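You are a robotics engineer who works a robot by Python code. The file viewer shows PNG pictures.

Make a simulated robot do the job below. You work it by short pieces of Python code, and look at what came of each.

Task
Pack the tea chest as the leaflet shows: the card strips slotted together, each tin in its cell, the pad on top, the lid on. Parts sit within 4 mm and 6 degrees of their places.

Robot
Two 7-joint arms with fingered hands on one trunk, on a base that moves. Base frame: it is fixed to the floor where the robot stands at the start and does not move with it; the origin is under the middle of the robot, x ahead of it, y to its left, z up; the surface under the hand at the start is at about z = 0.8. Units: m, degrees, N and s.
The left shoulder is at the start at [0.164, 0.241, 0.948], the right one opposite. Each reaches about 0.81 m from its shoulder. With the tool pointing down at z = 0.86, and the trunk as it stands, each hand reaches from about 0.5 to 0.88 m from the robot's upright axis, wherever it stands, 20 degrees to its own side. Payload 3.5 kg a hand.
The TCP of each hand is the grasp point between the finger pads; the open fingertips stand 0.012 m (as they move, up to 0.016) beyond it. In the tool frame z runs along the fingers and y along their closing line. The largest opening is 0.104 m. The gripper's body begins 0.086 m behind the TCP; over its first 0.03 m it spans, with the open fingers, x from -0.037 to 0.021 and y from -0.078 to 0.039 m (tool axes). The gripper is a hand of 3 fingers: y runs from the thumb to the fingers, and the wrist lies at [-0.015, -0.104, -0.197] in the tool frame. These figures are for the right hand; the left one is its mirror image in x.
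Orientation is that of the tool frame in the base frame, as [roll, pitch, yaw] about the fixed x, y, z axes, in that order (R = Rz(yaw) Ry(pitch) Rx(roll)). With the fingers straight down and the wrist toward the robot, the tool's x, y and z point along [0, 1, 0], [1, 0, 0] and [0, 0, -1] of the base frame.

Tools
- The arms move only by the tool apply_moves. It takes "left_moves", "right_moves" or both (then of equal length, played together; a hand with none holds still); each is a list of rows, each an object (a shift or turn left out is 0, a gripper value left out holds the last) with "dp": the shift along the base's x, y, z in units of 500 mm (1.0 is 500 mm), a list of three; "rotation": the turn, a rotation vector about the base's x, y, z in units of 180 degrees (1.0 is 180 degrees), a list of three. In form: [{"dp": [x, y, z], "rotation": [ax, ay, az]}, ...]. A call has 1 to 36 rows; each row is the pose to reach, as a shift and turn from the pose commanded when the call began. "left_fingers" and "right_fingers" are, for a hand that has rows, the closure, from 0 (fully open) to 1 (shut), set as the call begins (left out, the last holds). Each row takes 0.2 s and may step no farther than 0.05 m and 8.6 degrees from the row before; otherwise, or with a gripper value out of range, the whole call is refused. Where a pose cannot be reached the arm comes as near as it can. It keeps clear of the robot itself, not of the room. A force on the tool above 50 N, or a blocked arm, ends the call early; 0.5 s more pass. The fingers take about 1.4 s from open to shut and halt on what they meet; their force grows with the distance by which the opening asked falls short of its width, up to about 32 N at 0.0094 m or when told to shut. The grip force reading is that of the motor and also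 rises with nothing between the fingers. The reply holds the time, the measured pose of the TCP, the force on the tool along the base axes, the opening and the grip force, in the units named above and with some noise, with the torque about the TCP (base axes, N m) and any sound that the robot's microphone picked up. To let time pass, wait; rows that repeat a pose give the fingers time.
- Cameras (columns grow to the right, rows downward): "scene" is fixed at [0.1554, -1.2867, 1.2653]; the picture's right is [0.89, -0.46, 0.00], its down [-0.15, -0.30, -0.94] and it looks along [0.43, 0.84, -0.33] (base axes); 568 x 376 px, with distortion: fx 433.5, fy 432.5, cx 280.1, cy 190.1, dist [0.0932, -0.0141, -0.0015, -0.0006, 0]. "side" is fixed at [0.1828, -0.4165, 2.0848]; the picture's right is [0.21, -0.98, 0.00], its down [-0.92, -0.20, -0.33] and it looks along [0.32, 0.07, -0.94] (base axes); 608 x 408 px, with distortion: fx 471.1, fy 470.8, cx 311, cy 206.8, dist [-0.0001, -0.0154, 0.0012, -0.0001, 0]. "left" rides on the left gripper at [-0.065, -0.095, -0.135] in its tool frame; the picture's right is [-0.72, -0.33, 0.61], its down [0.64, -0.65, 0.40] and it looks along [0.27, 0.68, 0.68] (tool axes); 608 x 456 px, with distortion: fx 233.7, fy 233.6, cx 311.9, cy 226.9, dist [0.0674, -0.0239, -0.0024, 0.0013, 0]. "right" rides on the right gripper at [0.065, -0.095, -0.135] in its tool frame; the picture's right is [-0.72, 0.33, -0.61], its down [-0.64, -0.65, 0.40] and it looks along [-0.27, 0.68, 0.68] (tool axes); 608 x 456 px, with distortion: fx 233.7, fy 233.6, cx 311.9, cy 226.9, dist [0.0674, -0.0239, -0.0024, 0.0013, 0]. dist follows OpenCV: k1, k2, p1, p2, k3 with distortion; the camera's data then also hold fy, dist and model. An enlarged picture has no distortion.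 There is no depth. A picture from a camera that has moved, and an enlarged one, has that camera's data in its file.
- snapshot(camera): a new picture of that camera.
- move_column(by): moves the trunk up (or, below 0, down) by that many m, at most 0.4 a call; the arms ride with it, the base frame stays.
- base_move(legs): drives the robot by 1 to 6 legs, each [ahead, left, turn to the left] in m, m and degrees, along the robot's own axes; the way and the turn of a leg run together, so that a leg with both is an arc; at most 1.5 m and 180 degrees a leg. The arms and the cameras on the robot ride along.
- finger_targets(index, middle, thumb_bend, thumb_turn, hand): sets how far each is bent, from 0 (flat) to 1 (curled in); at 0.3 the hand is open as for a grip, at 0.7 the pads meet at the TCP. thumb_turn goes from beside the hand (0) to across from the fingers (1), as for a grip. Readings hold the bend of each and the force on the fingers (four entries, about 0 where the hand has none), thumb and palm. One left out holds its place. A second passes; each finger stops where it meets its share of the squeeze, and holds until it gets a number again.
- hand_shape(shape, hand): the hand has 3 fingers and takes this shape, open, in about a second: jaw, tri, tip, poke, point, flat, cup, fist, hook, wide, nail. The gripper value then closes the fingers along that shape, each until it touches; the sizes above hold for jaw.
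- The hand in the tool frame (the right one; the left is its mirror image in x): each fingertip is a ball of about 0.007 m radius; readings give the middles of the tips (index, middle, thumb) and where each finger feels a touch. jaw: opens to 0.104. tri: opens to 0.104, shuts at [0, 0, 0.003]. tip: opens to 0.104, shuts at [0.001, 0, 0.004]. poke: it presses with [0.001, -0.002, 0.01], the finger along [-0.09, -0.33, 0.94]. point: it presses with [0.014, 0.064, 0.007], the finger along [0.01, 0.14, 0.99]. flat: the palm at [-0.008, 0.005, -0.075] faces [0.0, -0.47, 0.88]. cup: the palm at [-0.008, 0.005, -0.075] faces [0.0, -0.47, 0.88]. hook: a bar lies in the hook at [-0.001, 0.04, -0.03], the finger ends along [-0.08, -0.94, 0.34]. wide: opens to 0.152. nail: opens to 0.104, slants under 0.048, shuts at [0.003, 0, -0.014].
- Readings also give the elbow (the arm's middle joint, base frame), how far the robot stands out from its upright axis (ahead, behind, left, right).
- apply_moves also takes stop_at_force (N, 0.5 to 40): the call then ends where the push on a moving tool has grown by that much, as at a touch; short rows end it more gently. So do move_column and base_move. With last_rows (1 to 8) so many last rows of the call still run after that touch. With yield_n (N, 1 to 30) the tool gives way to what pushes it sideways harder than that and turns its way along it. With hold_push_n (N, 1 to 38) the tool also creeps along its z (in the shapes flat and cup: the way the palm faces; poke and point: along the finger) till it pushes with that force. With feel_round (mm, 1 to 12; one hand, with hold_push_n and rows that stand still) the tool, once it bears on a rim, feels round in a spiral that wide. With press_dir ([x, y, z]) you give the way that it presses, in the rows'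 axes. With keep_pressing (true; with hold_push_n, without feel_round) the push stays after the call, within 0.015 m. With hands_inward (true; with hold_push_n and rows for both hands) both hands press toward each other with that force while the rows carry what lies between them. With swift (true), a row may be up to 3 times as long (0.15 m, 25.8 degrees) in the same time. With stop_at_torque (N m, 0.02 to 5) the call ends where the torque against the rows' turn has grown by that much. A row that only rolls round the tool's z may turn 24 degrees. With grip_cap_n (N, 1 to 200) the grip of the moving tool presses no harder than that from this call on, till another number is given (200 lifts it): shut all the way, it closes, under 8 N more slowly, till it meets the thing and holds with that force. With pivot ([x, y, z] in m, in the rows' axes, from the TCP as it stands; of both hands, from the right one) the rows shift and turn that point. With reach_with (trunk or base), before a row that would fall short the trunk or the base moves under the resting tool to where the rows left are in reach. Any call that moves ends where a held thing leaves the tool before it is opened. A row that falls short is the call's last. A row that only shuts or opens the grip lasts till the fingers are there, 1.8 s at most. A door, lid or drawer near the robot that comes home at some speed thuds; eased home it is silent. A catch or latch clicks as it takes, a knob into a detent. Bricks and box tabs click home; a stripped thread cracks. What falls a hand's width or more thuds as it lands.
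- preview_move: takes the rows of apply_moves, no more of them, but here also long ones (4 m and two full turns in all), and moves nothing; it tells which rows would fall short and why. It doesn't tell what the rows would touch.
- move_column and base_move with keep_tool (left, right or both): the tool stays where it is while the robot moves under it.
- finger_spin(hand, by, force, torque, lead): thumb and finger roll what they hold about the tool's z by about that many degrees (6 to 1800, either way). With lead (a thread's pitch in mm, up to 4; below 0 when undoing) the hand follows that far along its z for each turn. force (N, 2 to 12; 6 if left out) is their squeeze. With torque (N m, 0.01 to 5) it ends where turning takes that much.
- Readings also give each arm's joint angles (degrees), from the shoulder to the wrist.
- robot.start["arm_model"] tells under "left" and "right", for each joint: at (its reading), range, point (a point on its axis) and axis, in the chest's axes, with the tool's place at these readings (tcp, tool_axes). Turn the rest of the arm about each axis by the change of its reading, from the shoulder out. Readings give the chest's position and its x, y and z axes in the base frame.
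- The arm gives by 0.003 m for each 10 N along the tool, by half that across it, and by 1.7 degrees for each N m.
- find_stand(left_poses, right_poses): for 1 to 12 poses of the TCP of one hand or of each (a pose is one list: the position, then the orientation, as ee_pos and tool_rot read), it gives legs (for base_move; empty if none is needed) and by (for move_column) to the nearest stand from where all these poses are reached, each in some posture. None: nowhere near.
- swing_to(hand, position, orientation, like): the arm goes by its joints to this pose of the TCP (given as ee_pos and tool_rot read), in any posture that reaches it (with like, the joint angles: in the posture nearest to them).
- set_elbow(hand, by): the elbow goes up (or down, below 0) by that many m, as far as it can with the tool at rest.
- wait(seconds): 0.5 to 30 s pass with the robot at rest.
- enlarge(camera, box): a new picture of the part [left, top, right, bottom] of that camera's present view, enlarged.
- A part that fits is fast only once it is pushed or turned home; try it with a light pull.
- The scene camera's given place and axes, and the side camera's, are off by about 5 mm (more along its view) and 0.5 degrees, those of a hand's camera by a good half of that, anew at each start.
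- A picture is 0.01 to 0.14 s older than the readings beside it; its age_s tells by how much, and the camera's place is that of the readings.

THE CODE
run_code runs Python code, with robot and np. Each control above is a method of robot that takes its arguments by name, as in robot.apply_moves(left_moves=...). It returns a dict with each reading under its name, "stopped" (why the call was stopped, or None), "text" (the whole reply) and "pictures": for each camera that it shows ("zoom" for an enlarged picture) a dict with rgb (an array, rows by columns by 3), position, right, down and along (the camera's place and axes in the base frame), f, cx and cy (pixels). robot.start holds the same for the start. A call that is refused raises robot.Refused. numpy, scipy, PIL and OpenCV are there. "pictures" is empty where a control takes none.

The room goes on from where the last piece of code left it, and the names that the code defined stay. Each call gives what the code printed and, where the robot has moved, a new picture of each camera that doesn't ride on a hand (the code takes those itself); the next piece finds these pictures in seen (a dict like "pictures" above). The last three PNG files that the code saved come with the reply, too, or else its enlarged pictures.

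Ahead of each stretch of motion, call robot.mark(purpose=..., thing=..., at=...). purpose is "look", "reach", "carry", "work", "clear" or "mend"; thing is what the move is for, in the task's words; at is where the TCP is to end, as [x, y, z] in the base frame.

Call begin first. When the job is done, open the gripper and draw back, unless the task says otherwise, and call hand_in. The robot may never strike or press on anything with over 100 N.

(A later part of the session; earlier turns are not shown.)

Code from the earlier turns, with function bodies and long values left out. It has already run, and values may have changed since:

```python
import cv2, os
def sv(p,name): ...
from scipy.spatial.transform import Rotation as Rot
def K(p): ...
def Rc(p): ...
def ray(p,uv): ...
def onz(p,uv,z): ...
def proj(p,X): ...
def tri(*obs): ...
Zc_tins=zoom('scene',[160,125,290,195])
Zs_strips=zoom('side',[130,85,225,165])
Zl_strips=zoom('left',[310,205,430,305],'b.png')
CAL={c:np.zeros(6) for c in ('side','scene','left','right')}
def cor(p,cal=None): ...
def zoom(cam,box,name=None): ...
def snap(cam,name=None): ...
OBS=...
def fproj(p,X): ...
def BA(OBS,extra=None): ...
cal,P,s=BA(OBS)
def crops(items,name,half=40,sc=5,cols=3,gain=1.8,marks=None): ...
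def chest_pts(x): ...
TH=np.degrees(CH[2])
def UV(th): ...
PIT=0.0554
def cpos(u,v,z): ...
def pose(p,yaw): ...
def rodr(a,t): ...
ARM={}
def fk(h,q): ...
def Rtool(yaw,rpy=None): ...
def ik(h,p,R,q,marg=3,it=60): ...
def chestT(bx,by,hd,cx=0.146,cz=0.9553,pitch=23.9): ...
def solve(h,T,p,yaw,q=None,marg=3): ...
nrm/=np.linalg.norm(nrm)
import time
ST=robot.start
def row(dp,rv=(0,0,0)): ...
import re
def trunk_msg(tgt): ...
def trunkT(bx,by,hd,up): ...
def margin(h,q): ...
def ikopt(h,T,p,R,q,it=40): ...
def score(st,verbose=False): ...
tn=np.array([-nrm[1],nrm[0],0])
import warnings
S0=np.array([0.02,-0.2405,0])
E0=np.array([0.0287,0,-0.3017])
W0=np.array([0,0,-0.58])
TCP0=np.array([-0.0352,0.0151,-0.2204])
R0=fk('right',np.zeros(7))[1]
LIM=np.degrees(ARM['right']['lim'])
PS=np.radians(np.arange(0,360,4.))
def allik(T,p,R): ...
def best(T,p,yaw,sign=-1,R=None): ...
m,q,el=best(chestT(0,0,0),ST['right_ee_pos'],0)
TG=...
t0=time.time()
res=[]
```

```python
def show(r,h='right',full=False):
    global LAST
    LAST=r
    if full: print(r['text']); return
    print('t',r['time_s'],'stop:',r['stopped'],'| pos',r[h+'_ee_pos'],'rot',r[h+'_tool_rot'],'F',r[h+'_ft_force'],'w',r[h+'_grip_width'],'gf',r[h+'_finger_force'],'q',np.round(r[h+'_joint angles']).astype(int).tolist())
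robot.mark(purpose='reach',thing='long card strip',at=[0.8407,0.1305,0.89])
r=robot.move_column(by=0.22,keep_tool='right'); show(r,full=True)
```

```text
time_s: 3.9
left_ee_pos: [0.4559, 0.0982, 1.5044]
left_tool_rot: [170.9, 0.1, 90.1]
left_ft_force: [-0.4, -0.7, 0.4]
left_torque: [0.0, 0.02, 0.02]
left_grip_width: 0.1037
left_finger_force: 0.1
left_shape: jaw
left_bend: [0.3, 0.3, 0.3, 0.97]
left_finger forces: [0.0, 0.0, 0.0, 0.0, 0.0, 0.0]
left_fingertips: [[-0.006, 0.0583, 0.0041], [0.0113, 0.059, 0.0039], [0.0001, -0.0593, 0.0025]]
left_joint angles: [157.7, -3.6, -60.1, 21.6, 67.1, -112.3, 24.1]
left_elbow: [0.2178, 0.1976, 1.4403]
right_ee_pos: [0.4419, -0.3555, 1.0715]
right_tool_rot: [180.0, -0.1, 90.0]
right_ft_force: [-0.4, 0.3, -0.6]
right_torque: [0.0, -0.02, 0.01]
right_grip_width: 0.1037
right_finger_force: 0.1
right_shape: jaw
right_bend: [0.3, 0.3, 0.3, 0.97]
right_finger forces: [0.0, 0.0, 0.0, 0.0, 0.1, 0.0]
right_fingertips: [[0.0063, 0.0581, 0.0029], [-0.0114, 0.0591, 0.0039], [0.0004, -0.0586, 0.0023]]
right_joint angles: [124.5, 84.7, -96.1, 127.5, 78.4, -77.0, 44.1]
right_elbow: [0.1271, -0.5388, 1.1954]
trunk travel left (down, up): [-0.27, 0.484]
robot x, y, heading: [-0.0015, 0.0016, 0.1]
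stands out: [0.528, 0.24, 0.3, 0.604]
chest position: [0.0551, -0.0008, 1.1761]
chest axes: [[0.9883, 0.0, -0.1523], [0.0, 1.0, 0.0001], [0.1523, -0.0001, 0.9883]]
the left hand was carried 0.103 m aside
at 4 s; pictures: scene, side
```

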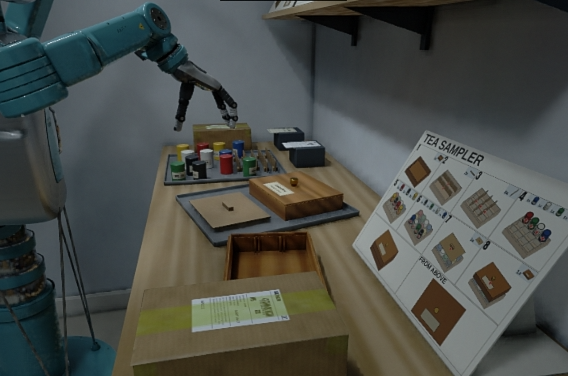

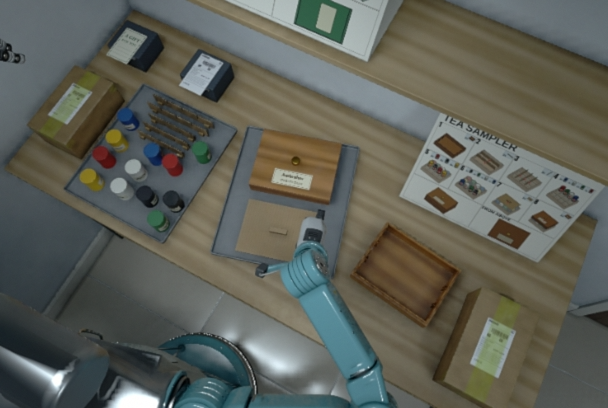

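```python
res=[]
for adv in (0.06,0.08,0.10,0.12,0.14):
    for lat in (0.02,0.05,0.08,0.11,0.14):
      for hd in (10,15,20,25,30,35,40):
        b=adv*nrm+lat*tn; T=chestT(b[0],b[1],hd,0.0551,1.1761,8.76); sc=np.array([max(best(T,p,y)[0] for y in ys) for n,p,ys in TG]); res.append((min(np.delete(sc,6).min(),sc[6]+8),adv,lat,hd,sc))
res.sort(key=lambda r:-r[0])
print([t[0] for t in TG])
for r in res[:16]: print(np.round(r[:4],2),np.round(r[4]))
b=0.09*nrm+0.08*tn; T=chestT(b[0],b[1],25,0.0551,1.1761,8.76); print(b)
for n,p,ys in TG:
    for y in ys:
        m,q,el=best(T,p,y); print(n,round(y),round(m),np.round(q),el)
Zs_all=zoom('side',[55,75,245,250],'a.png')
```

```text
['L1', 'L1up', 'S3', 'bluefar', 'yel', 'green', 'pad', 'mid', 'Lfront', 'tinFL', 'Sl', 'Sr', 'tinBR']
[11.51  0.1   0.14 10.  ] [14. 25. 32. 19. 21. 12.  9. 26. 40. 26. 41. 44. 29.]
[10.61  0.1   0.11 15.  ] [15. 26. 33. 21. 22. 11.  5. 22. 44. 21. 42. 44. 40.]
[10.29  0.08  0.11 20.  ] [21. 31. 37. 31. 30. 10.  8. 24. 44. 25. 48. 43. 32.]
[10.18  0.12  0.11 30.  ] [41. 38. 31. 51. 35. 11.  2. 10. 34. 22. 43. 34. 34.]
[ 9.8   0.14  0.14 20.  ] [42. 39. 30. 39. 28. 10.  2. 11. 39. 21. 45. 37. 36.]
[ 9.1   0.1   0.08 20.  ] [15. 26. 34. 23. 23.  9.  2. 19. 43. 17. 43. 42. 42.]
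[ 9.05  0.08  0.08 40.  ] [45. 39. 32. 54. 37.  9.  6. 16. 28. 28. 47. 33. 21.]
[ 8.99  0.1   0.11 30.  ] [44. 39. 32. 51. 38.  9.  5. 15. 36. 25. 45. 31. 28.]
[ 8.91  0.08  0.08 25.  ] [22. 31. 37. 31. 31.  9.  5. 21. 43. 21. 47. 39. 39.]
[ 8.87  0.06  0.08 30.  ] [26. 35. 36. 36. 40.  9.  8. 23. 41. 26. 49. 35. 30.]
[ 8.87  0.06  0.05 30.  ] [ 9. 22. 38. 21. 35. 11.  5. 23. 41. 21. 48. 36. 39.]
[ 8.85  0.1   0.14 25.  ] [45. 41. 32. 48. 36.  9.  7. 18. 40. 29. 47. 35. 18.]
[ 8.84  0.1   0.08 40.  ] [43. 38. 31. 53. 36.  9.  4. 12. 27. 25. 48. 42. 28.]
[ 8.82  0.06  0.08 25.  ] [ 9. 22. 38. 23. 33. 12.  8. 25. 44. 24. 51. 41. 34.]
[ 8.8   0.12  0.14 25.  ] [42. 38. 31. 48. 34.  9.  5. 13. 38. 26. 46. 33. 25.]
[ 8.79  0.14  0.14 25.  ] [40. 37. 30. 48. 32.  9.  3.  9. 35. 24. 45. 33. 31.]
[0.1078 0.0537 0.    ]
L1 -16 26 [  93.   14. -117.   46.   66.  -60.   91.] [ 0.5663 -0.0511  1.1326]
L1up -16 35 [  99.   19. -109.   55.   63.  -69.   88.] [ 0.5744 -0.0732  1.1651]
S3 -16 35 [  93.   19. -110.   80.   52.  -80.  114.] [ 0.5728 -0.0778  1.1339]
bluefar 0 23 [  95.   -0. -101.   43.   58.  -68.   78.] [0.5369 0.0213 1.1453]
bluefar 30 34 [ 91.  11. -90.  54.  58. -56.  48.] [ 0.56   -0.0323  1.1303]
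yel 0 19 [ 85.  -4. -98.  79.  43. -94. 111.] [0.52   0.0324 1.0976]
yel 30 30 [ 77.   7. -89.  91.  32. -82.  81.] [ 0.5376 -0.023   1.0633]
green -45 -2 [ 120.   -4. -136.  122.   91.  -76. -174.] [0.5208 0.0235 1.2634]
green -20 7 [  96.   17. -117.  132.   58. -108.  164.] [ 0.5719 -0.0683  1.1434]
green 0 5 [ 117.    6. -138.  139.   53.  -82.  165.] [ 0.5496 -0.0215  1.2462]
pad 0 3 [  50.  -19.  101.  141.   -0. -107.  -80.] [0.419  0.0106 0.9467]
mid -20 18 [ 131.   -4.  124.  126.  -50.  -41. -101.] [ 0.5192 -0.0251  1.3206]
Lfront -24 41 [ 127.   65.   94.   90.  -66.  -74. -118.] [ 0.4783 -0.3549  1.2186]
tinFL -77 19 [ 55.  23.  94. 125. -39. -93. -32.] [ 0.5104 -0.1851  0.9867]
Sl -114 45 [ 72.  26.  96.  99. -77. -63.  16.] [ 0.5521 -0.1788  1.0539]
Sr -114 38 [ 54.  43. 108.  75. -68. -60.  20.] [ 0.498  -0.278   1.0247]
tinBR -77 38 [132.  72. 108.  63. -96. -21. -45.] [ 0.4592 -0.3732  1.2032]
at 4 s; pictures: a.png
```

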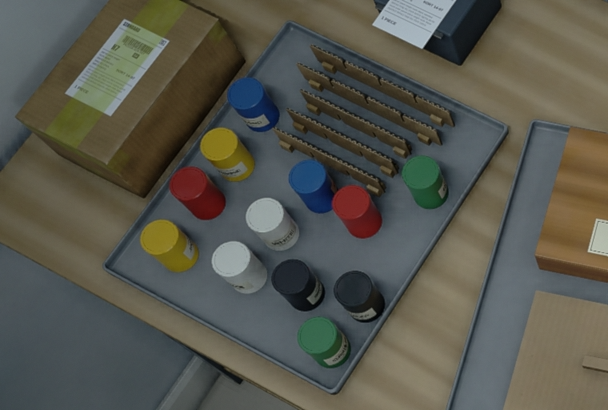

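```python
def feas(T,p,yaw):
    Q,El,d=allik(T,p,Rtool(yaw))
    if not len(Q): return np.zeros((0,7)),np.zeros(0),El
    lim=LIM.copy(); lim[3,0]=20
    m=np.minimum(Q-lim[:,0],lim[:,1]-Q).min(1); m=np.minimum(m,(El[:,2]-0.93)*400)
    k=(Q[:,5]<5)&(Q[:,2]<0)
    return Q[k],m[k],El[k]
def natbest(T,p,y):
    Q,m,El=feas(T,p,y)
    if not len(Q): return -99,None,None
    i=m.argmax(); return m[i],Q[i],El[i]
res=[]
for adv in (0.08,0.11,0.14,0.17):
    for lat in (0.0,0.04,0.08,0.12,0.16):
      for hd in (-10,0,10,20,30):
        b=adv*nrm+lat*tn; T=chestT(b[0],b[1],hd,0.0551,1.1761,8.76); sc=np.array([max(natbest(T,p,y)[0] for y in ys) for n,p,ys in TG]); res.append((min(np.delete(sc,6).min(),sc[6]+8),adv,lat,hd,sc))
res.sort(key=lambda r:-r[0])
print([t[0] for t in TG])
for r in res[:16]: print(np.round(r[:4],2),np.round(r[4]))
for adv,lat,hd in [res[0][1:4],(0.11,0.12,10)]:
  b=adv*nrm+lat*tn; T=chestT(b[0],b[1],hd,0.0551,1.1761,8.76); print(b,hd)
  for n,p,ys in TG:
    for y in ys:
        m,q,el=natbest(T,p,y); print(n,round(y),round(m),np.round(q),el)
```

```text
['L1', 'L1up', 'S3', 'bluefar', 'yel', 'green', 'pad', 'mid', 'Lfront', 'tinFL', 'Sl', 'Sr', 'tinBR']
[ 8.99  0.11  0.12 30.  ] [43. 38. 30. 53. 36.  9.  5. 13. 31. 16. 23. 28. 26.]
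[ 8.81  0.11  0.16 20.  ] [45. 40. 33. 43. 33.  9.  8. 19. 39. 10. 30. 37. 15.]
[ 8.68  0.11  0.08 20.  ] [21. 30. 34. 24. 22.  9.  1. 16. 26.  9. 31. 37. 37.]
[ 8.64  0.08  0.12 20.  ] [26. 34. 37. 33. 31.  9.  8. 24. 32. 13. 35. 43. 27.]
[ 8.36  0.14  0.16 20.  ] [41. 37. 31. 43. 30.  8.  4. 12. 40.  9. 26. 42. 26.]
[7.77 0.14 0.16 0.  ] [11. 16. 22.  8. 10. 12.  8. 25. 33. 24. 41. 47. 34.]
[ 7.72  0.17  0.16 10.  ] [35. 36. 31. 27. 18.  8.  0. 10. 28. 11. 33. 41. 41.]
[7.31 0.17 0.16 0.  ] [17. 19. 22. 10.  8.  7.  3. 18. 29. 19. 40. 51. 43.]
[ 7.19  0.14  0.12 10.  ] [23. 26. 28. 17. 14.  7.  1. 16. 24. 16. 38. 43. 42.]
[ 7.16  0.11  0.16 10.  ] [29. 33. 34. 25. 24.  7.  9. 24. 30. 21. 42. 40. 23.]
[ 7.03  0.08  0.12 30.  ] [46. 42. 33. 53. 38.  7.  9. 20. 37. 14. 26. 29. 14.]
[ 6.75  0.14  0.12 30.  ] [40. 35. 28. 51. 34.  9.  1.  7. 29. 18. 22. 27. 32.]
[ 6.37  0.11  0.12 10.  ] [ 6. 20. 28. 14. 17. 12.  6. 23. 26. 21. 40. 47. 41.]
[ 6.01  0.14  0.12 20.  ] [42. 39. 32. 35. 26.  7. -0. 10. 33.  6. 26. 37. 40.]
[ 5.85  0.08  0.08 30.  ] [35. 42. 35. 42. 37.  6.  4. 18. 39.  9. 24. 40. 36.]
[ 5.6   0.17  0.16 20.  ] [38. 35. 29. 43. 26.  9.  1.  6. 37. 11. 22. 40. 34.]
[0.1376 0.087  0.    ] 30
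L1 -16 43 [  89.   36. -103.   75.   48.  -72.  100.] [ 0.6215 -0.0916  1.1235]
L1up -16 38 [ 101.   38. -109.   81.   56.  -75.   98.] [ 0.6253 -0.1002  1.1744]
S3 -16 30 [  95.   34. -113.  100.   49.  -85.  123.] [ 0.6242 -0.0772  1.1431]
bluefar 0 39 [  98.   20. -105.   75.   55.  -76.   95.] [ 0.6144 -0.0021  1.1642]
bluefar 30 53 [ 91.  30. -92.  81.  52. -62.  62.] [ 0.6218 -0.0551  1.1335]
yel 0 25 [  99.    3. -114.   98.   57.  -90.  132.] [0.5797 0.0763 1.1606]
yel 30 36 [  94.   15. -109.  108.   41.  -79.  105.] [0.6058 0.0188 1.1389]
green -45 9 [ 118.    1. -137.  135.   87.  -78. -160.] [0.5685 0.0738 1.2541]
green -20 0 [ 128.  -13. -146.  144.   70.  -66. -161.] [0.512  0.1206 1.2923]
green 0 -6 [-23. -21. -27. 150. -50. -86.  20.] [ 0.1541 -0.045   0.9242]
pad 0 5 [-15. 119. -74. 139. -45. -60. 166.] [ 0.5105 -0.2959  1.2807]
mid -20 13 [ 21. 132. -58. 131.  38. -32. 114.] [ 0.4208 -0.3037  1.3571]
Lfront -24 31 [ -25.   99. -116.   75.  -69.  -76. -114.] [ 0.4762 -0.3437  1.2005]
tinFL -77 16 [-48. 131. -90. 118. -54. -46. -86.] [ 0.5747 -0.2219  1.2693]
Sl -114 23 [  4. 124. -89.  95. 103. -26. 126.] [ 0.4671 -0.3088  1.3158]
Sr -114 28 [  26.  105. -119.   64.  132.  -21.   91.] [ 0.4462 -0.3563  1.2218]
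tinBR -77 26 [-35.  93. -95.  46. -99. -30. -36.] [ 0.4632 -0.3522  1.1638]
[0.1376 0.087  0.    ] 10
L1 -16 6 [  93.  -12. -139.   26.   93.  -51.   79.] [ 0.5236 -0.0093  1.124 ]
L1up -16 20 [  98.   -2. -112.   40.   69.  -64.   80.] [ 0.5422 -0.0472  1.1591]
S3 -16 28 [ 80.   5. -92.  73.  36. -86.  99.] [ 0.5357 -0.0864  1.0761]
Traceback (most recent call last):
  File "code24", line 25, in <module>
    m,q,el=natbest(T,p,y); print(n,round(y),round(m),np.round(q),el)
                                                     ~~~~~~~~^^^
TypeError: loop of ufunc does not support argument 0 of type NoneType which has no callable rint method
at 4 s; pictures: none, as the robot has not moved
```

```python
def Rz(a): return Rot.from_euler('z',a,degrees=True).as_matrix()
def prev_stand(st,seq,r0=None):
    r0=r0 or LAST
    bx,by,hd=st; cur=r0['robot x, y, heading']
    p=np.array(r0['right_ee_pos']); y0=r0['right_tool_rot'][2]-90; rows=[]
    for P_,y in seq:
        q=Rz(cur[2])@Rz(-hd)@(np.array(P_)-[bx,by,0])+[cur[0],cur[1],0]
        rows.append(row(q-p,(0,0,y-hd+cur[2]-y0)))
    t=robot.preview_move(right_moves=rows)['text'].split('\n')[0]
    return t
def arc(p1,y1,p2,y2,via,n=4):
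    p1=np.array(p1);p2=np.array(p2);via=np.array(via); c=2*via-(p1+p2)/2
    return [((1-t)**2*p1+2*t*(1-t)*c+t*t*p2,y1+(y2-y1)*t) for t in np.linspace(0,1,n+1)[1:]]
L1=np.array([.8407,.1305,.83]); S3=np.array([.72,.163,.83]); Z=np.array([0,0,1.])
def trip(pp,py,cp,cy,via=(.70,-.27,.95)):
    a=pp+0.08*Z;b=cp+0.07*Z
    return [(a,py),(pp,py),(a,py)]+arc(a,py,b,cy,via)+[(cp,cy),(b,cy)]+arc(b,cy,a,py,via)+[(pp,py)]
TR={'long':trip(L1,-16,cpos(-.0277,0,.835),TH),'shortL':trip(S3,-16,cpos(0,PIT,.835),TH-90),'shortR':trip(S3,-16,cpos(0,-PIT,.835),TH-90),
 'blue':trip(np.array([.7712,.2795,.85]),20,cpos(-PIT,1.5*PIT,.855),TH-53),'yel':trip(np.array([.56,.315,.85]),20,cpos(0,-1.5*PIT,.855),TH-53),'green':trip(np.array([.481,.087,.85]),-20,cpos(-PIT,-.5*PIT,.855),TH-53)}
for adv,lat,hd in [(0.11,0.12,20),(0.11,0.16,10),(0.14,0.14,10),(0.10,0.08,25),(0.15,0.17,0)]:
    b=adv*nrm+lat*tn; print('==',adv,lat,hd,b)
    for n in TR: print(n,prev_stand((b[0],b[1],hd),TR[n])[:330])
```

```text
== 0.11 0.12 20 [0.1376 0.087  0.    ]
long every row is in reach
shortL every row is in reach
shortR every row is in reach
blue every row is in reach
yel every row is in reach
green right hand would fall short: row 1, 2, 3, 4, 13, 14 (row 1: joint 4 at its end (1 is at the shoulder); short by 0.212 m and 28.0 degrees; the last pose is in reach with the trunk moved by 0.05 m; with reach_with the robot looks for a place from which the rows are in reach)
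== 0.11 0.16 10 [0.148  0.1256 0.    ]
long every row is in reach
shortL every row is in reach
shortR every row is in reach
blue every row is in reach
yel every row is in reach
green right hand would fall short: row 1, 2, 3, 4, 13, 14 (row 1: joint 4 at its end (1 is at the shoulder); short by 0.226 m and 21.0 degrees; the last pose is in reach with the trunk moved by 0.05 m; with reach_with the robot looks for a place from which the rows are in reach)
== 0.14 0.14 10 [0.1718 0.0985 0.    ]
long every row is in reach
shortL every row is in reach
shortR every row is in reach
blue every row is in reach
yel every row is in reach
green right hand would fall short: row 1, 2, 3, 4, 13, 14 (row 1: joint 4 at its end (1 is at the shoulder); short by 0.257 m and 22.0 degrees; the last pose is in reach with the trunk moved by 0.1 m; with reach_with the robot looks for a place from which the rows are in reach)
== 0.1 0.08 25 [0.1175 0.051  0.    ]
long every row is in reach
shortL every row is in reach
shortR every row is in reach
blue every row is in reach
yel every row is in reach
green right hand would fall short: row 1, 2, 3, 4 (row 1: joint 4 at its end (1 is at the shoulder); short by 0.191 m and 29.0 degrees; another posture of the arm reaches the last pose; with reach_with the robot looks for a place from which the rows are in reach)
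== 0.15 0.17 0 [0.1893 0.1248 0.    ]
long every row is in reach
shortL every row is in reach
shortR every row is in reach
blue every row is in reach
yel every row is in reach
green right hand would fall short: row 1, 2, 3, 4, 13, 14 (row 1: joint 4 at its end (1 is at the shoulder); short by 0.284 m and 14.0 degrees; the last pose is in reach with the trunk moved by 0.15 m; with reach_with the robot looks for a place from which the rows are in reach)
at 4 s; pictures: scene, side
```

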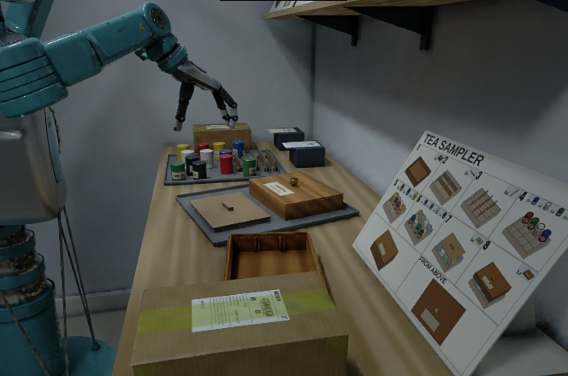

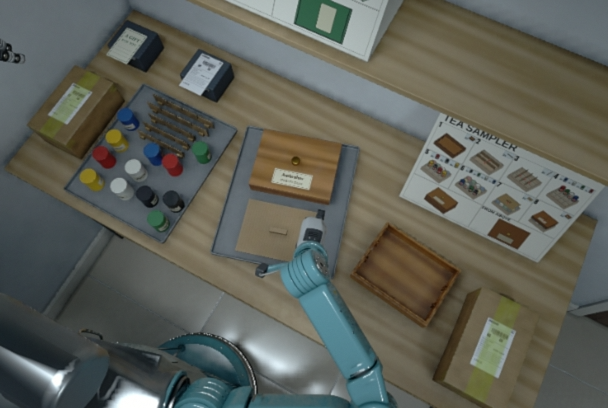

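```python
def trip2(pp,py,cp,cy,via=(.68,-.27,.95)):
    a=pp+0.08*Z;b=cp+0.07*Z
    return [(b,cy)]+arc(b,cy,a,py,via)+[(pp,py),(a,py)]+arc(a,py,b,cy,via)+[(cp,cy)]
pre=[(np.array([.8,.1,.92]),-16),(np.array([.7,-.3,.95]),-40)]
for adv,lat,hd in [(0.07,0.12,20),(0.06,0.12,30),(0.08,0.15,15),(0.05,0.08,35)]:
    b=adv*nrm+lat*tn; st=(b[0],b[1],hd); print('==',adv,lat,hd,b)
    for n in ['long','shortL','shortR','blue','yel']: print(n,prev_stand(st,TR[n])[:130])
    for y in (-45,-20,10,60): print('green',y,prev_stand(st,pre+trip2(np.array([.481,.087,.85]),y,cpos(-PIT,-.5*PIT,.855),TH-53))[:130])
    print('pad',prev_stand(st,pre+trip2(np.array([.528,-.245,.82]),0,cpos(0,0,.875),TH,via=(.53,-.43,.93)))[:130])
```

```text
== 0.07 0.12 20 [0.099  0.0975 0.    ]
long every row is in reach
shortL every row is in reach
shortR every row is in reach
blue every row is in reach
yel every row is in reach
green -45 right hand would fall short: row 7, 8, 9 (row 7: joint 6, 7 at its end (1 is at the shoulder); short by 0.021 m and 1.0 degrees; a
green -20 every row is in reach
green 10 right hand would fall short: row 7, 8, 9, 10 (row 7: joint 4 at its end (1 is at the shoulder); short by 0.15 m and 14.0 degrees; 
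green 60 right hand would fall short: row 7, 8, 9, 10 (row 7: joint 4 at its end (1 is at the shoulder); short by 0.094 m and 14.0 degrees;
pad every row is in reach
== 0.06 0.12 30 [0.0893 0.1001 0.    ]
long every row is in reach
shortL every row is in reach
shortR every row is in reach
blue every row is in reach
yel every row is in reach
green -45 right hand would fall short: row 7, 8, 9, 10 (row 7: joint 4, 6, 7 at its end (1 is at the shoulder); short by 0.055 m and 2.0 deg
green -20 right hand would fall short: row 7, 8, 9, 10 (row 7: joint 4 at its end (1 is at the shoulder); short by 0.175 m and 10.0 degrees;
green 10 right hand would fall short: row 7, 8, 9, 10 (row 7: joint 4 at its end (1 is at the shoulder); short by 0.202 m and 18.0 degrees;
green 60 right hand would fall short: row 7, 8, 9, 10 (row 7: joint 4 at its end (1 is at the shoulder); short by 0.149 m and 21.0 degrees;
pad every row is in reach
== 0.08 0.15 15 [0.1165 0.1238 0.    ]
long every row is in reach
shortL every row is in reach
shortR every row is in reach
blue every row is in reach
yel every row is in reach
green -45 right hand would fall short: row 7, 8, 9 (row 7: joint 6, 7 at its end (1 is at the shoulder); short by 0.018 m and 0.0 degrees; a
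green -20 every row is in reach
green 10 right hand would fall short: row 7, 8, 9, 10 (row 7: joint 4 at its end (1 is at the shoulder); short by 0.157 m and 14.0 degrees;
green 60 right hand would fall short: row 7, 8, 9, 10 (row 7: joint 4 at its end (1 is at the shoulder); short by 0.096 m and 14.0 degrees;
pad every row is in reach
== 0.05 0.08 35 [0.0692 0.0641 0.    ]
long every row is in reach
shortL every row is in reach
shortR every row is in reach
blue every row is in reach
yel every row is in reach
green -45 right hand would fall short: row 7, 8, 9 (row 7: joint 6, 7 at its end (1 is at the shoulder); short by 0.048 m and 1.0 degrees; a
green -20 right hand would fall short: row 7, 8, 9, 10 (row 7: joint 4, 6 at its end (1 is at the shoulder); short by 0.143 m and 9.0 degree
green 10 right hand would fall short: row 7, 8, 9, 10 (row 7: joint 4 at its end (1 is at the shoulder); short by 0.19 m and 17.0 degrees; 
green 60 right hand would fall short: row 7, 8, 9, 10 (row 7: joint 4 at its end (1 is at the shoulder); short by 0.141 m and 20.0 degrees;
pad every row is in reach
at 4 s; pictures: scene, side
```

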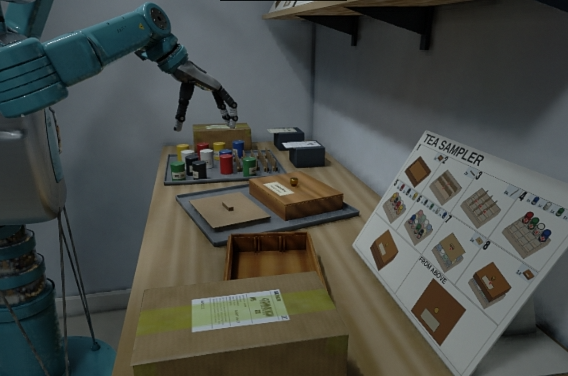

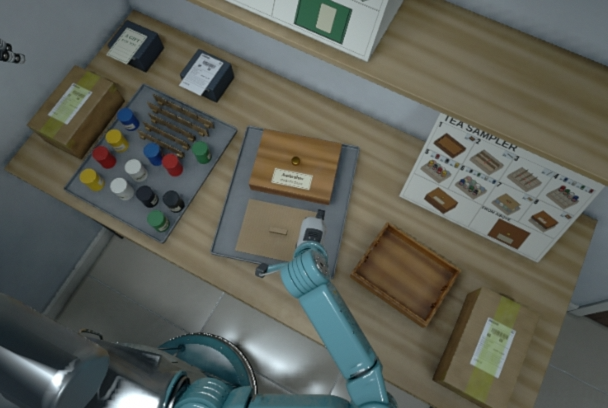

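```python
def leg_to(x,y,hd):
    cx,cy,ch=LAST['robot x, y, heading']; d=(Rz(-ch)@np.array([x-cx,y-cy,0]))[:2]; t=np.radians(hd-ch)
    M=np.eye(2) if abs(t)<1e-4 else np.array([[np.sin(t)/t,-(1-np.cos(t))/t],[(1-np.cos(t))/t,np.sin(t)/t]])
    v=np.linalg.solve(M,d); return [float(v[0]),float(v[1]),float(hd-ch)]
lg=leg_to(0.115,0.108,18); print(lg)
r=robot.base_move(legs=[lg]); show(r,full=True)
pr1=snap('right','a.png')
```

```text
[0.1323235461871448, 0.08710425325923767, 17.9]
time_s: 5.8
left_ee_pos: [0.518, 0.3407, 1.5068]
left_tool_rot: [170.9, 0.1, 108.2]
left_ft_force: [-0.2, -1.0, 0.2]
left_torque: [0.04, 0.02, 0.03]
left_grip_width: 0.1037
left_finger_force: 0.0
left_shape: jaw
left_bend: [0.3, 0.3, 0.3, 0.97]
left_finger forces: [0.0, 0.1, 0.0, 0.0, 0.1, 0.0]
left_fingertips: [[-0.006, 0.0583, 0.0041], [0.0113, 0.059, 0.0039], [0.0001, -0.0593, 0.0025]]
left_joint angles: [157.9, -3.9, -60.2, 20.7, 67.1, -112.1, 23.7]
left_elbow: [0.2624, 0.357, 1.4343]
right_ee_pos: [0.6467, -0.0954, 1.0729]
right_tool_rot: [179.9, 0.0, 108.1]
right_ft_force: [0.5, -0.1, 0.2]
right_torque: [0.01, 0.0, 0.0]
right_grip_width: 0.1037
right_finger_force: 0.1
right_shape: jaw
right_bend: [0.3, 0.3, 0.3, 0.97]
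right_finger forces: [0.0, 0.1, 0.0, 0.0, 0.0, 0.1]
right_fingertips: [[0.0063, 0.0581, 0.0029], [-0.0114, 0.0591, 0.0039], [0.0004, -0.0586, 0.0023]]
right_joint angles: [124.5, 84.7, -96.0, 127.5, 78.5, -77.0, 44.1]
right_elbow: [0.4003, -0.3687, 1.1964]
trunk travel left (down, up): [-0.27, 0.484]
robot x, y, heading: [0.1169, 0.1027, 18.0]
stands out: [0.528, 0.24, 0.3, 0.604]
chest position: [0.1677, 0.1217, 1.1765]
chest axes: [[0.9393, 0.3075, -0.1519], [-0.3111, 0.9504, 0.0003], [0.1445, 0.047, 0.9884]]
at 6 s; pictures: scene, side, a.png
```

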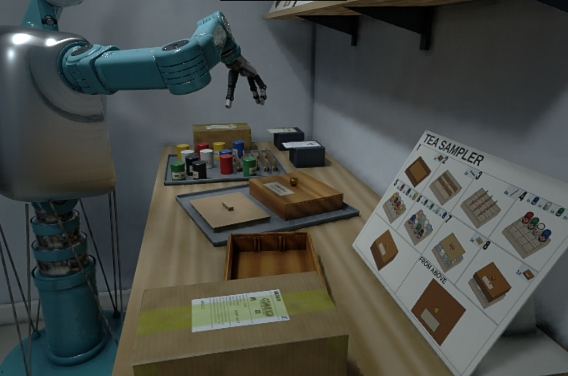

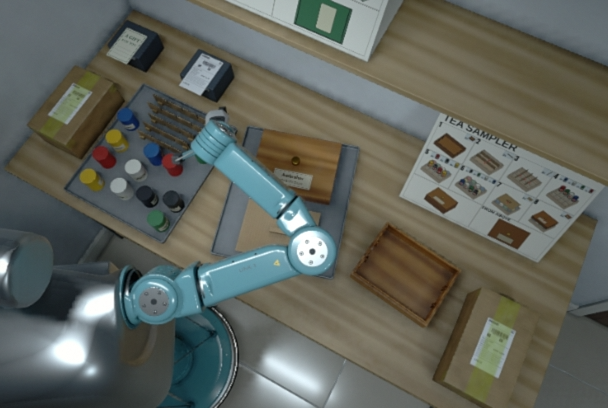

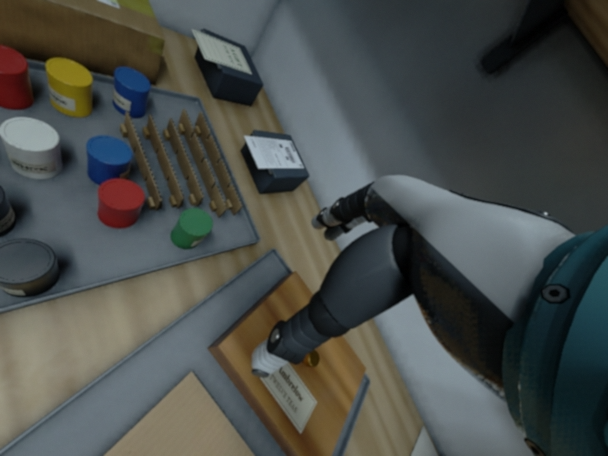

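```python
pp=[snap('right') for i in range(5)]
print(np.array([np.r_[p['position'],p['along'],p['right']] for p in pp]))
Zr1_s=zoom('right',[100,100,270,240],'a.png')
Zr1_t=zoom('right',[0,40,230,310],'b.png')
Zr1_l=zoom('right',[170,240,400,456],'c.png')
for Zz in (Zr1_s,Zr1_t,Zr1_l):
    q=cor(Zz); print({n:np.round(fproj(q,P[n]),1).tolist() for n in P if np.all(fproj(q,P[n])>0) and fproj(q,P[n])[0]<608 and fproj(q,P[n])[1]<456 and (P[n]-q['position'])@q['along']>0})
```

```text
[[ 0.5361 -0.0646  1.206   0.734  -0.0416 -0.6778  0.5339 -0.5816  0.6138]
 [ 0.5361 -0.0646  1.206   0.734  -0.0416 -0.6778  0.5339 -0.5816  0.6138]
 [ 0.5361 -0.0646  1.206   0.734  -0.0416 -0.6778  0.5339 -0.5816  0.6138]
 [ 0.5361 -0.0646  1.206   0.734  -0.0416 -0.6778  0.5339 -0.5816  0.6138]
 [ 0.5361 -0.0646  1.206   0.734  -0.0416 -0.6778  0.5339 -0.5816  0.6138]]
{'green_far': [336.1, 393.5], 'red_mid': [106.3, 307.4], 'blue_mid': [68.6, 168.0], 'L1r': [481.4, 345.2], 'L2r': [431.9, 351.9], 'S1r': [358.2, 318.4], 'S2r': [295.5, 319.4], 'S3r': [226.3, 329.5], 'L1l': [353.8, 42.0], 'L2l': [301.2, 32.1], 'S1l': [258.9, 62.9], 'S2l': [195.6, 54.8], 'S3l': [124.7, 45.7]}
{'green_far': [352.1, 302.7], 'red_mid': [232.0, 257.7], 'blue_mid': [212.3, 184.9], 'blue_far': [252.3, 69.6], 'black_r': [68.1, 368.9], 'white_far': [81.9, 159.8], 'yellow_far': [149.1, 58.9], 'L1r': [428.1, 277.5], 'L2r': [402.2, 281.0], 'S1r': [363.7, 263.5], 'S2r': [330.9, 264.0], 'S3r': [294.7, 269.3], 'L1l': [361.4, 119.0], 'L2l': [333.9, 113.9], 'S1l': [311.8, 129.9], 'S2l': [278.7, 125.7], 'S3l': [241.6, 121.0], 'lid_bl': [520.0, 386.8]}
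{'lid_fl': [162.0, 225.2], 'lid_bl': [325.3, 65.6], 'lid_br': [477.1, 272.5], 'lab_fl': [241.1, 278.9], 'lab_bl': [283.3, 225.1], 'lab_br': [372.4, 342.8], 'lab_fr': [338.7, 405.5], 'knob': [365.4, 251.3], 'pad_bl': [107.0, 276.5]}
at 6 s; pictures: a.png, b.png, c.png
```

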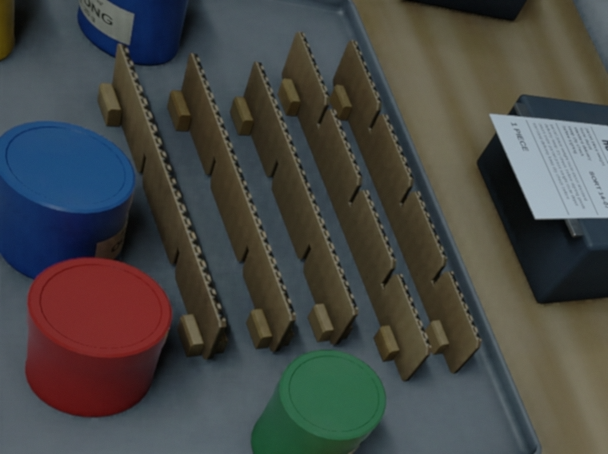

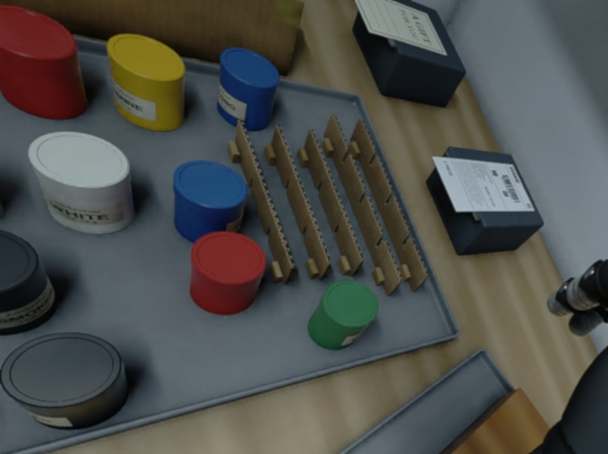

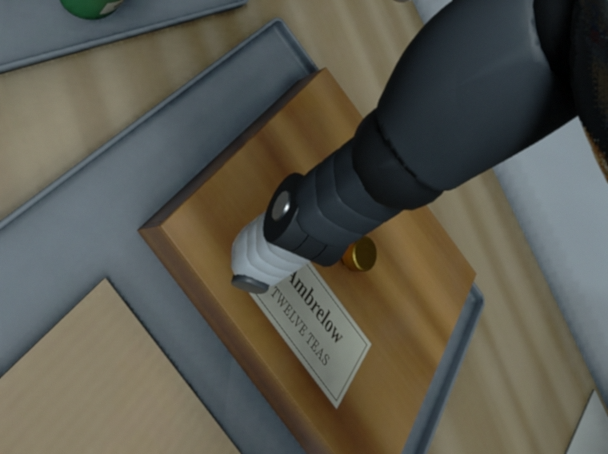

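```python
def addobs(Zp,d):
    for n,uv in d.items(): OBS.setdefault(n,[]).append((Zp,uv))
addobs(Zr1_s,dict(green_far=(333,392),red_mid=(100,306),blue_mid=(64,167),L1r=(479,341),L2r=(429,349),S1r=(356,311),S2r=(294,315),S3r=(224,325),L1l=(353,41),L2l=(301,32),S1l=(257,63),S2l=(193,54),S3l=(120,44)))
addobs(Zr1_t,dict(blue_far=(249,68),white_far=(80,158),yellow_far=(146,58),black_r=(62,368),red_far=(35,32)))
addobs(Zs_all,dict(red_far=(190,184))); addobs(Zc_tins,dict(red_far=(185,118)))
addobs(Zr1_l,dict(lid_fl=(159,226),lid_bl=(326,67),lid_br=(477,275),lab_br=(371,345),lab_fr=(337,408),knob=(364,253),pad_bl=(105,278)))
cal,P,s=BA(OBS); CAL.update(cal)
for c in CAL: print(c,CAL[c][:3]*1000,np.degrees(CAL[c][3:]))
for n in P: print(n,P[n],np.round(max(np.linalg.norm(fproj(cor(p),P[n])-uv) for p,uv in OBS[n]),1),end=' | ')
print()
from scipy.spatial.transform import Slerp
def meas(r=None):
    r=r or LAST; return np.array(r['right_ee_pos']),Rot.from_euler('xyz',r['right_tool_rot'],degrees=True).as_matrix()
def asR(y): return Rtool(y) if np.isscalar(y) else np.array(y)
def plan(wps,start=None,v=0.045,w=7.5,acc=0.018,blend=0.04,vend=None):
    """wps: list of (pos, yaw or R[, blend]); corners are rounded; returns poses per row"""
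    p0,R0_=start or CMD
    Ps=[np.array(p0,float)]+[np.array(x[0],float) for x in wps]; Rs=[R0_]+[asR(x[1]) for x in wps]
    bl=[0]+[(x[2] if len(x)>2 else blend) for x in wps]
    rv=[Rot.from_matrix(R@R0_.T).as_rotvec() for R in Rs]
    X=np.array([np.r_[p,r*(v/np.radians(w))] for p,r in zip(Ps,rv)])
    pts=[X[0]]
    for i in range(1,len(X)-1):
        a=X[i-1]-X[i];b=X[i+1]-X[i];la=np.linalg.norm(a[:3])+1e-9;lb=np.linalg.norm(b[:3])+1e-9
        A=X[i]+a*min(.5,bl[i]/la);B=X[i]+b*min(.5,bl[i]/lb)
        pts+=[(1-t)**2*A+2*t*(1-t)*X[i]+t*t*B for t in np.linspace(0,1,12)]
    pts=np.array(pts+[X[-1]]); d=np.diff(pts,axis=0)
    s=np.r_[0,np.cumsum(np.maximum(np.linalg.norm(d[:,:3],axis=1),np.linalg.norm(d[:,3:],axis=1))+1e-12)]; L=s[-1]
    n=1
    while True:
        k=np.arange(n); st=np.minimum(v,np.minimum(acc*(k+.7),(vend or acc*.5)+acc*(n-1-k)))
        if st.sum()>=L: break
        n+=1
    ss=np.cumsum(st)*L/st.sum()
    Y=np.array([np.interp(ss,s,pts[:,j]) for j in range(6)]).T
    return [(y[:3],Rot.from_rotvec(y[3:]/(v/np.radians(w))).as_matrix()@R0_) for y in Y]
def torows(poses,start=None):
    p0,R0_=start or CMD
    return [row(p-p0,np.degrees(Rot.from_matrix(R@R0_.T).as_rotvec())) for p,R in poses]
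def run(poses,check=True,**kw):
    global CMD
    rows=torows(poses)
    if check:
        t=robot.preview_move(right_moves=rows)['text'].split('\n')[0]
        if 'every row' not in t: raise RuntimeError(t)
    r=robot.apply_moves(right_moves=rows,**kw); show(r)
    CMD=poses[-1] if not (r['stopped'] or 'hold_push_n' in kw or 'yield_n' in kw) else meas(r)
    mp,mR=meas(r); print('   err mm',np.round((mp-poses[-1][0])*1000,1),'deg',np.round(np.degrees(Rot.from_matrix(mR@poses[-1][1].T).as_rotvec()),2),'rows',len(rows), '|', [l for l in r['text'].split('\n') if not re.match(r'(left_|right_|time_s|trunk tr|robot x|stands|chest )',l)])
    return r
def go(wps,pk={},**kw): return run(plan(wps,**pk),**kw)
CMD=meas()
def strip(n):
    a,b=P[n+'l'],P[n+'r']; return (a+b)/2,np.degrees(np.arctan2(-(a-b)[0],(a-b)[1])),np.linalg.norm((a-b)[:2])
for n in ('L1','L2','S1','S2','S3'): print(n,strip(n))
c,y,_=strip('L1'); g=c+0.005*UV(y)[1]; g[2]=0.885
robot.mark(purpose='reach',thing='long card strip',at=[float(g[0]),float(g[1]),0.832])
r=go([(g+[-.01,-.015,.05],y),(g,y)],right_fingers=0.79)
print(r['right_fingertips'],r['right_bend'])
pr2=snap('right','a.png')
```

```text
side [ 2.1053 -1.9048 -5.1489] [-0.0409 -0.2975 -0.2088]
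scene [0.5763 0.2175 1.3062] [-0.4574 -0.4065 -0.0866]
left [ 2.2219  1.2222 -3.0836] [0.0596 0.049  0.4102]
right [ 0.1022  0.1746 -1.4478] [ 0.3283  0.0897 -0.0998]
green_far [0.7092 0.0305 0.8612] 2.5 | red_mid [0.6513 0.101  0.8624] 2.0 | blue_mid [0.6725 0.1647 0.8618] 1.8 | blue_far [0.7686 0.2807 0.8603] 3.7 | green_near [0.479  0.0872 0.8609] 3.3 | black_r [0.5442 0.0636 0.8616] 0.8 | black_l [0.5425 0.1428 0.8607] 2.2 | white_far [0.6125 0.1996 0.8617] 0.7 | white_near [0.5495 0.2215 0.8601] 1.0 | yellow_near [0.5578 0.3158 0.8607] 0.5 | yellow_far [0.692  0.2875 0.8615] 1.0 | L1r [0.8089 0.0277 0.8394] 2.5 | L2r [0.779  0.0359 0.8396] 2.3 | S1r [0.7584 0.0705 0.8339] 4.8 | S2r [0.723  0.0763 0.8461] 4.8 | S3r [0.6958 0.0857 0.84  ] 6.1 | L1l [0.868  0.2355 0.8369] 0.8 | L2l [0.837  0.2433 0.8386] 1.4 | S1l [0.8002 0.2261 0.8373] 1.3 | S2l [0.7705 0.2347 0.8369] 1.7 | S3l [0.7402 0.243  0.8371] 1.4 | lid_fl [ 0.6373 -0.1338  0.8473] 1.6 | lid_bl [ 0.8167 -0.1319  0.8479] 1.4 | lid_br [ 0.8185 -0.3679  0.8478] 1.4 | lid_fr [ 0.6393 -0.3688  0.848 ] 0.9 | lab_fl [ 0.6551 -0.1963  0.849 ] 1.5 | lab_bl [ 0.6995 -0.1952  0.8491] 1.4 | lab_br [ 0.7007 -0.3059  0.8489] 0.7 | lab_fr [ 0.6567 -0.3063  0.8484] 1.3 | knob [ 0.7277 -0.2497  0.8701] 1.3 | pad_bl [ 0.6052 -0.14    0.814 ] 0.7 | pad_fl [ 0.4484 -0.1417  0.8159] 1.4 | pad_fr [ 0.4493 -0.3507  0.8165] 0.9 | pad_br [ 0.6052 -0.35    0.8154] 0.3 | ch_bl [ 0.6063 -0.5366  0.8503] 1.4 | ch_fl [ 0.452  -0.4681  0.8495] 0.8 | ch_br [ 0.5194 -0.7525  0.8422] 0.3 | red_far [0.6364 0.3073 0.8601] 3.4 | 
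L1 (array([0.8385, 0.1316, 0.8381]), np.float64(-15.88666101390508), np.float64(0.2160746640586237))
L2 (array([0.808 , 0.1396, 0.8391]), np.float64(-15.615025999180899), np.float64(0.21533325272416953))
S1 (array([0.7793, 0.1483, 0.8356]), np.float64(-15.049586409272607), np.float64(0.16108175331870023))
S2 (array([0.7468, 0.1555, 0.8415]), np.float64(-16.711526212872876), np.float64(0.16539967618821014))
S3 (array([0.718 , 0.1643, 0.8386]), np.float64(-15.765103194651335), np.float64(0.16348738200239438))
t 8.6 stop: None | pos [0.8396, 0.1365, 0.8843] rot [-179.8, 0.0, 74.4] F [-0.1, 0.6, 0.1] w 0.0213 gf 0.0 q [94, 16, -102, 54, 57, -68, 83]
   err mm [-0.2  0.1 -0.7] deg [0.05 0.19 0.29] rows 11 | ["right joints allow a turn about the tool's z of: [20.0, -80.0]"]
[[0.0063, 0.0174, 0.0039], [-0.0108, 0.018, 0.0037], [-0.0003, -0.0188, 0.002]] [0.61, 0.62, 0.62, 1.0]
at 9 s; pictures: scene, side, a.png
```

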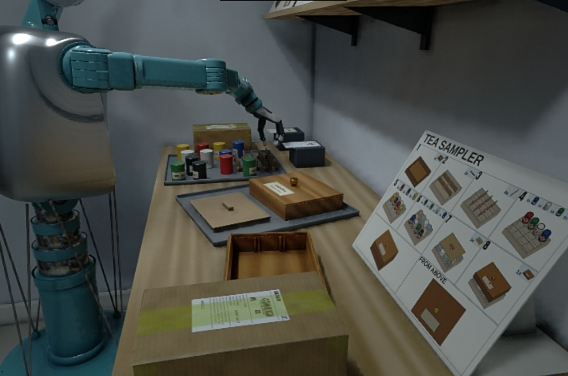

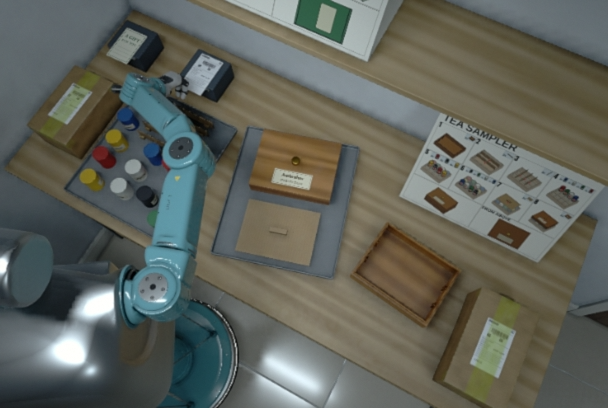

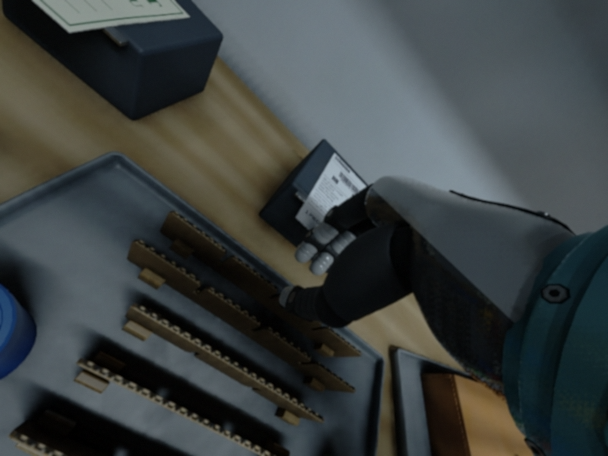

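```python
def overlay(p,name,pts=(),segs=(),gain=1.6,sc=2,raw=False):
    q=p if raw else cor(p)
    im=np.clip(255*(p['rgb']/255.*gain)**0.85,0,255).astype(np.uint8); im=cv2.resize(im,None,fx=sc,fy=sc,interpolation=cv2.INTER_CUBIC)
    f=lambda X: ((proj(q,X)+.5)*sc-.5)
    for X in pts:
        u=f(X)[0]
        if np.all(np.abs(u)<5000): cv2.drawMarker(im,(int(round(u[0])),int(round(u[1]))),(255,0,255),cv2.MARKER_CROSS,9,1)
    for S in segs:
        u=f(np.array(S))
        if np.all(np.abs(u)<20000): cv2.polylines(im,[(u*16).astype(np.int32)],False,(0,255,255),1,cv2.LINE_AA,4)
    sv(im,name)
def tips(r=None):
    r=r or LAST; p,R=meas(r); return p+np.array(r['right_fingertips'])@R.T
def ball(p,X,rad=0.007):
    q=cor(p); d=X-q['position']; d/=np.linalg.norm(d); a=np.cross(d,[0,0,1]);a/=np.linalg.norm(a);b=np.cross(d,a)
    return [X+rad*(np.cos(t)*a+np.sin(t)*b) for t in np.linspace(0,2*np.pi,40)]
Zr2=zoom('right',[110,190,380,400]); Zc2=zoom('scene',[225,105,315,180])
names=[n+e for n in ('L1','L2','S1','S2','S3') for e in 'lr']
overlay(Zr2,'a.png',[P[n] for n in names],[ball(Zr2,t) for t in tips()],gain=2.2)
overlay(Zc2,'b.png',[P[n] for n in names],[ball(Zc2,t) for t in tips()])
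```

```text
at 9 s; pictures: a.png, b.png
```

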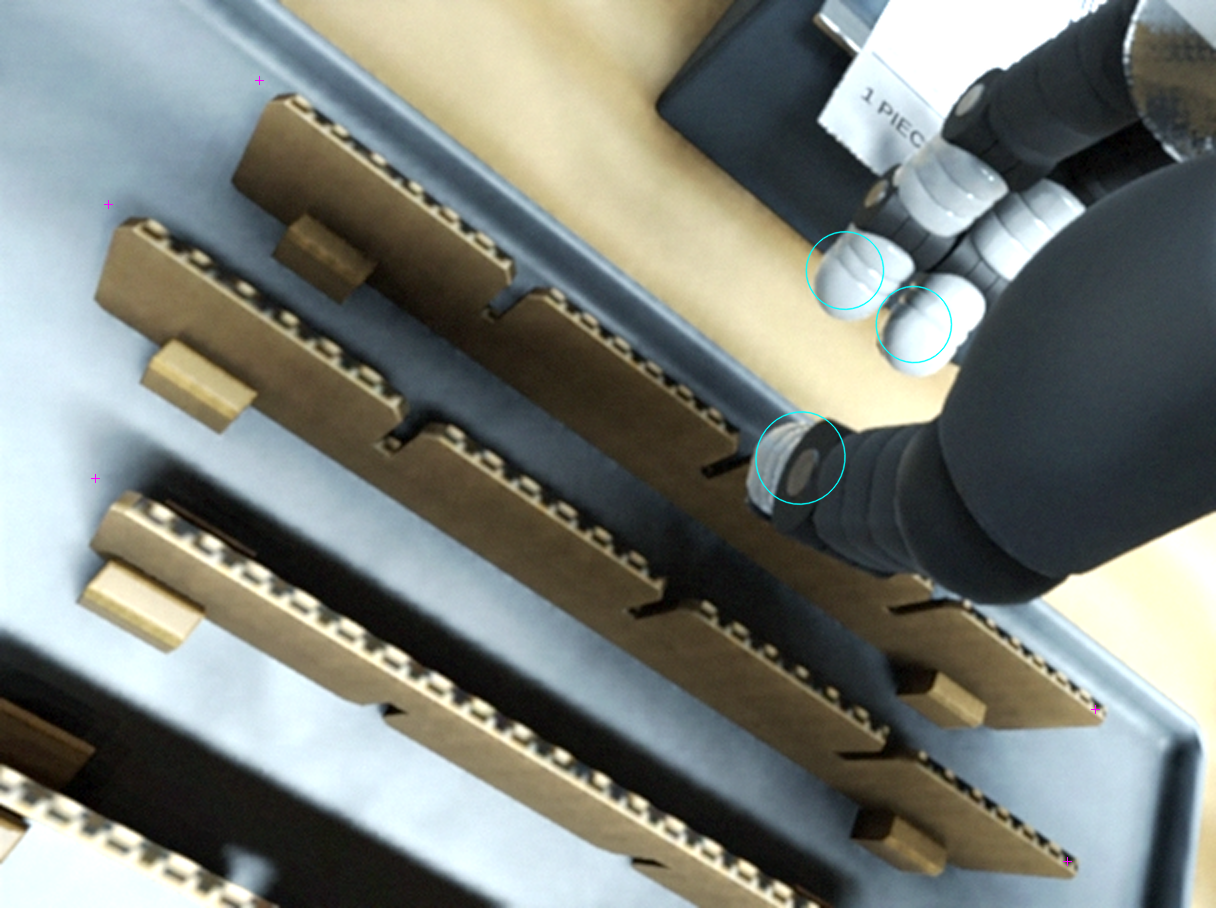

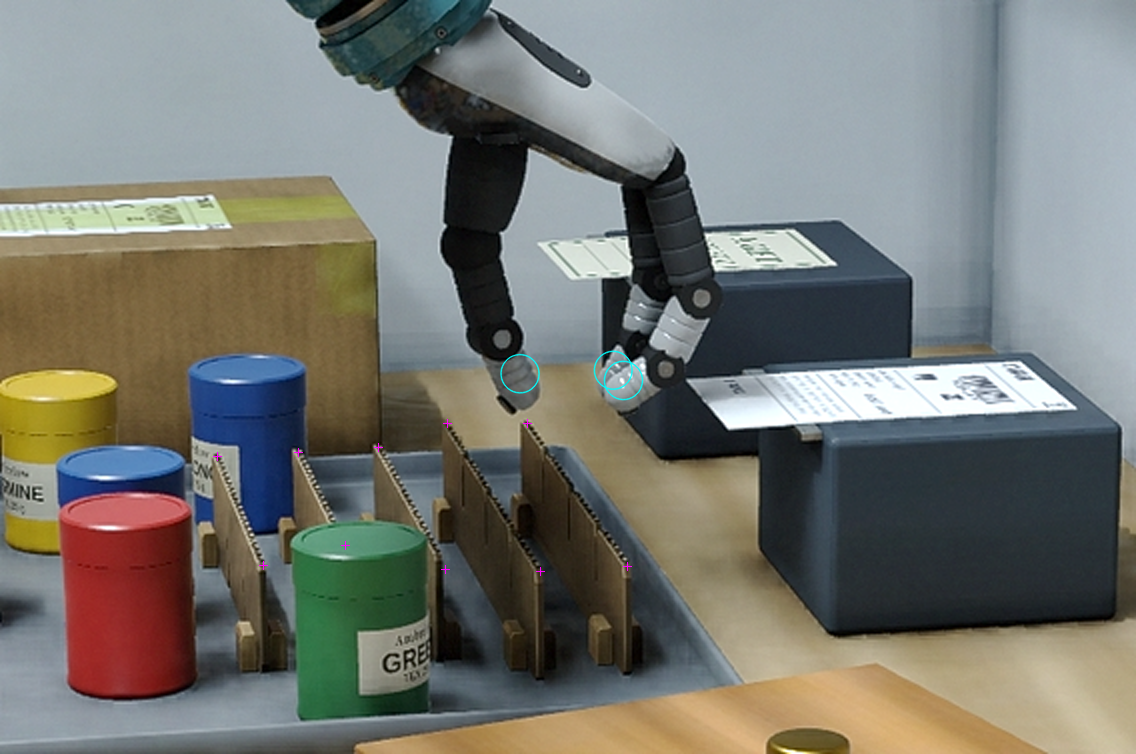

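```python
h=lambda u,v:((u+.5)/2-.5,(v+.5)/2-.5)
crops([(Zr2,h(489,313)),(Zr2,h(705,468)),(Zr2,h(890,610)),(Zr2,h(390,443)),(Zr2,h(631,609)),(Zr2,h(838,757)),
       (Zr1_s,(370,127)),(Zr1_s,(402,201)),(Zr1_s,(435,280)),(Zr1_s,(320,122)),(Zr1_s,(352,201)),(Zr1_s,(384,285))],'a.png',half=20,sc=7,cols=3,gain=2.5)
crops([(Zl_strips,(183,187)),(Zl_strips,(257,150)),(Zl_strips,(339,110)),(Zl_strips,(192,231)),(Zl_strips,(270,193)),(Zl_strips,(355,153)),
       (Zs_strips,(252,97)),(Zs_strips,(327,135)),(Zs_strips,(404,172)),(Zs_strips,(222,137)),(Zs_strips,(298,175)),(Zs_strips,(376,212))],'b.png',half=20,sc=7,cols=3,gain=2.2)
crops([(Zr2,h(850,285)),(Zr2,h(915,340)),(Zr2,h(785,470)),(Zc2,h(521,385)),(Zc2,h(621,385)),(Zr2,h(820,120))],'c.png',half=32,sc=6,cols=3,gain=1.6,
      marks=[[proj(cor(p),np.array(ball(p,t))) for t in tips()] for p in (Zr2,Zr2,Zr2,Zc2,Zc2,Zr2)])
```

```text
at 9 s; pictures: a.png, b.png, c.png
```

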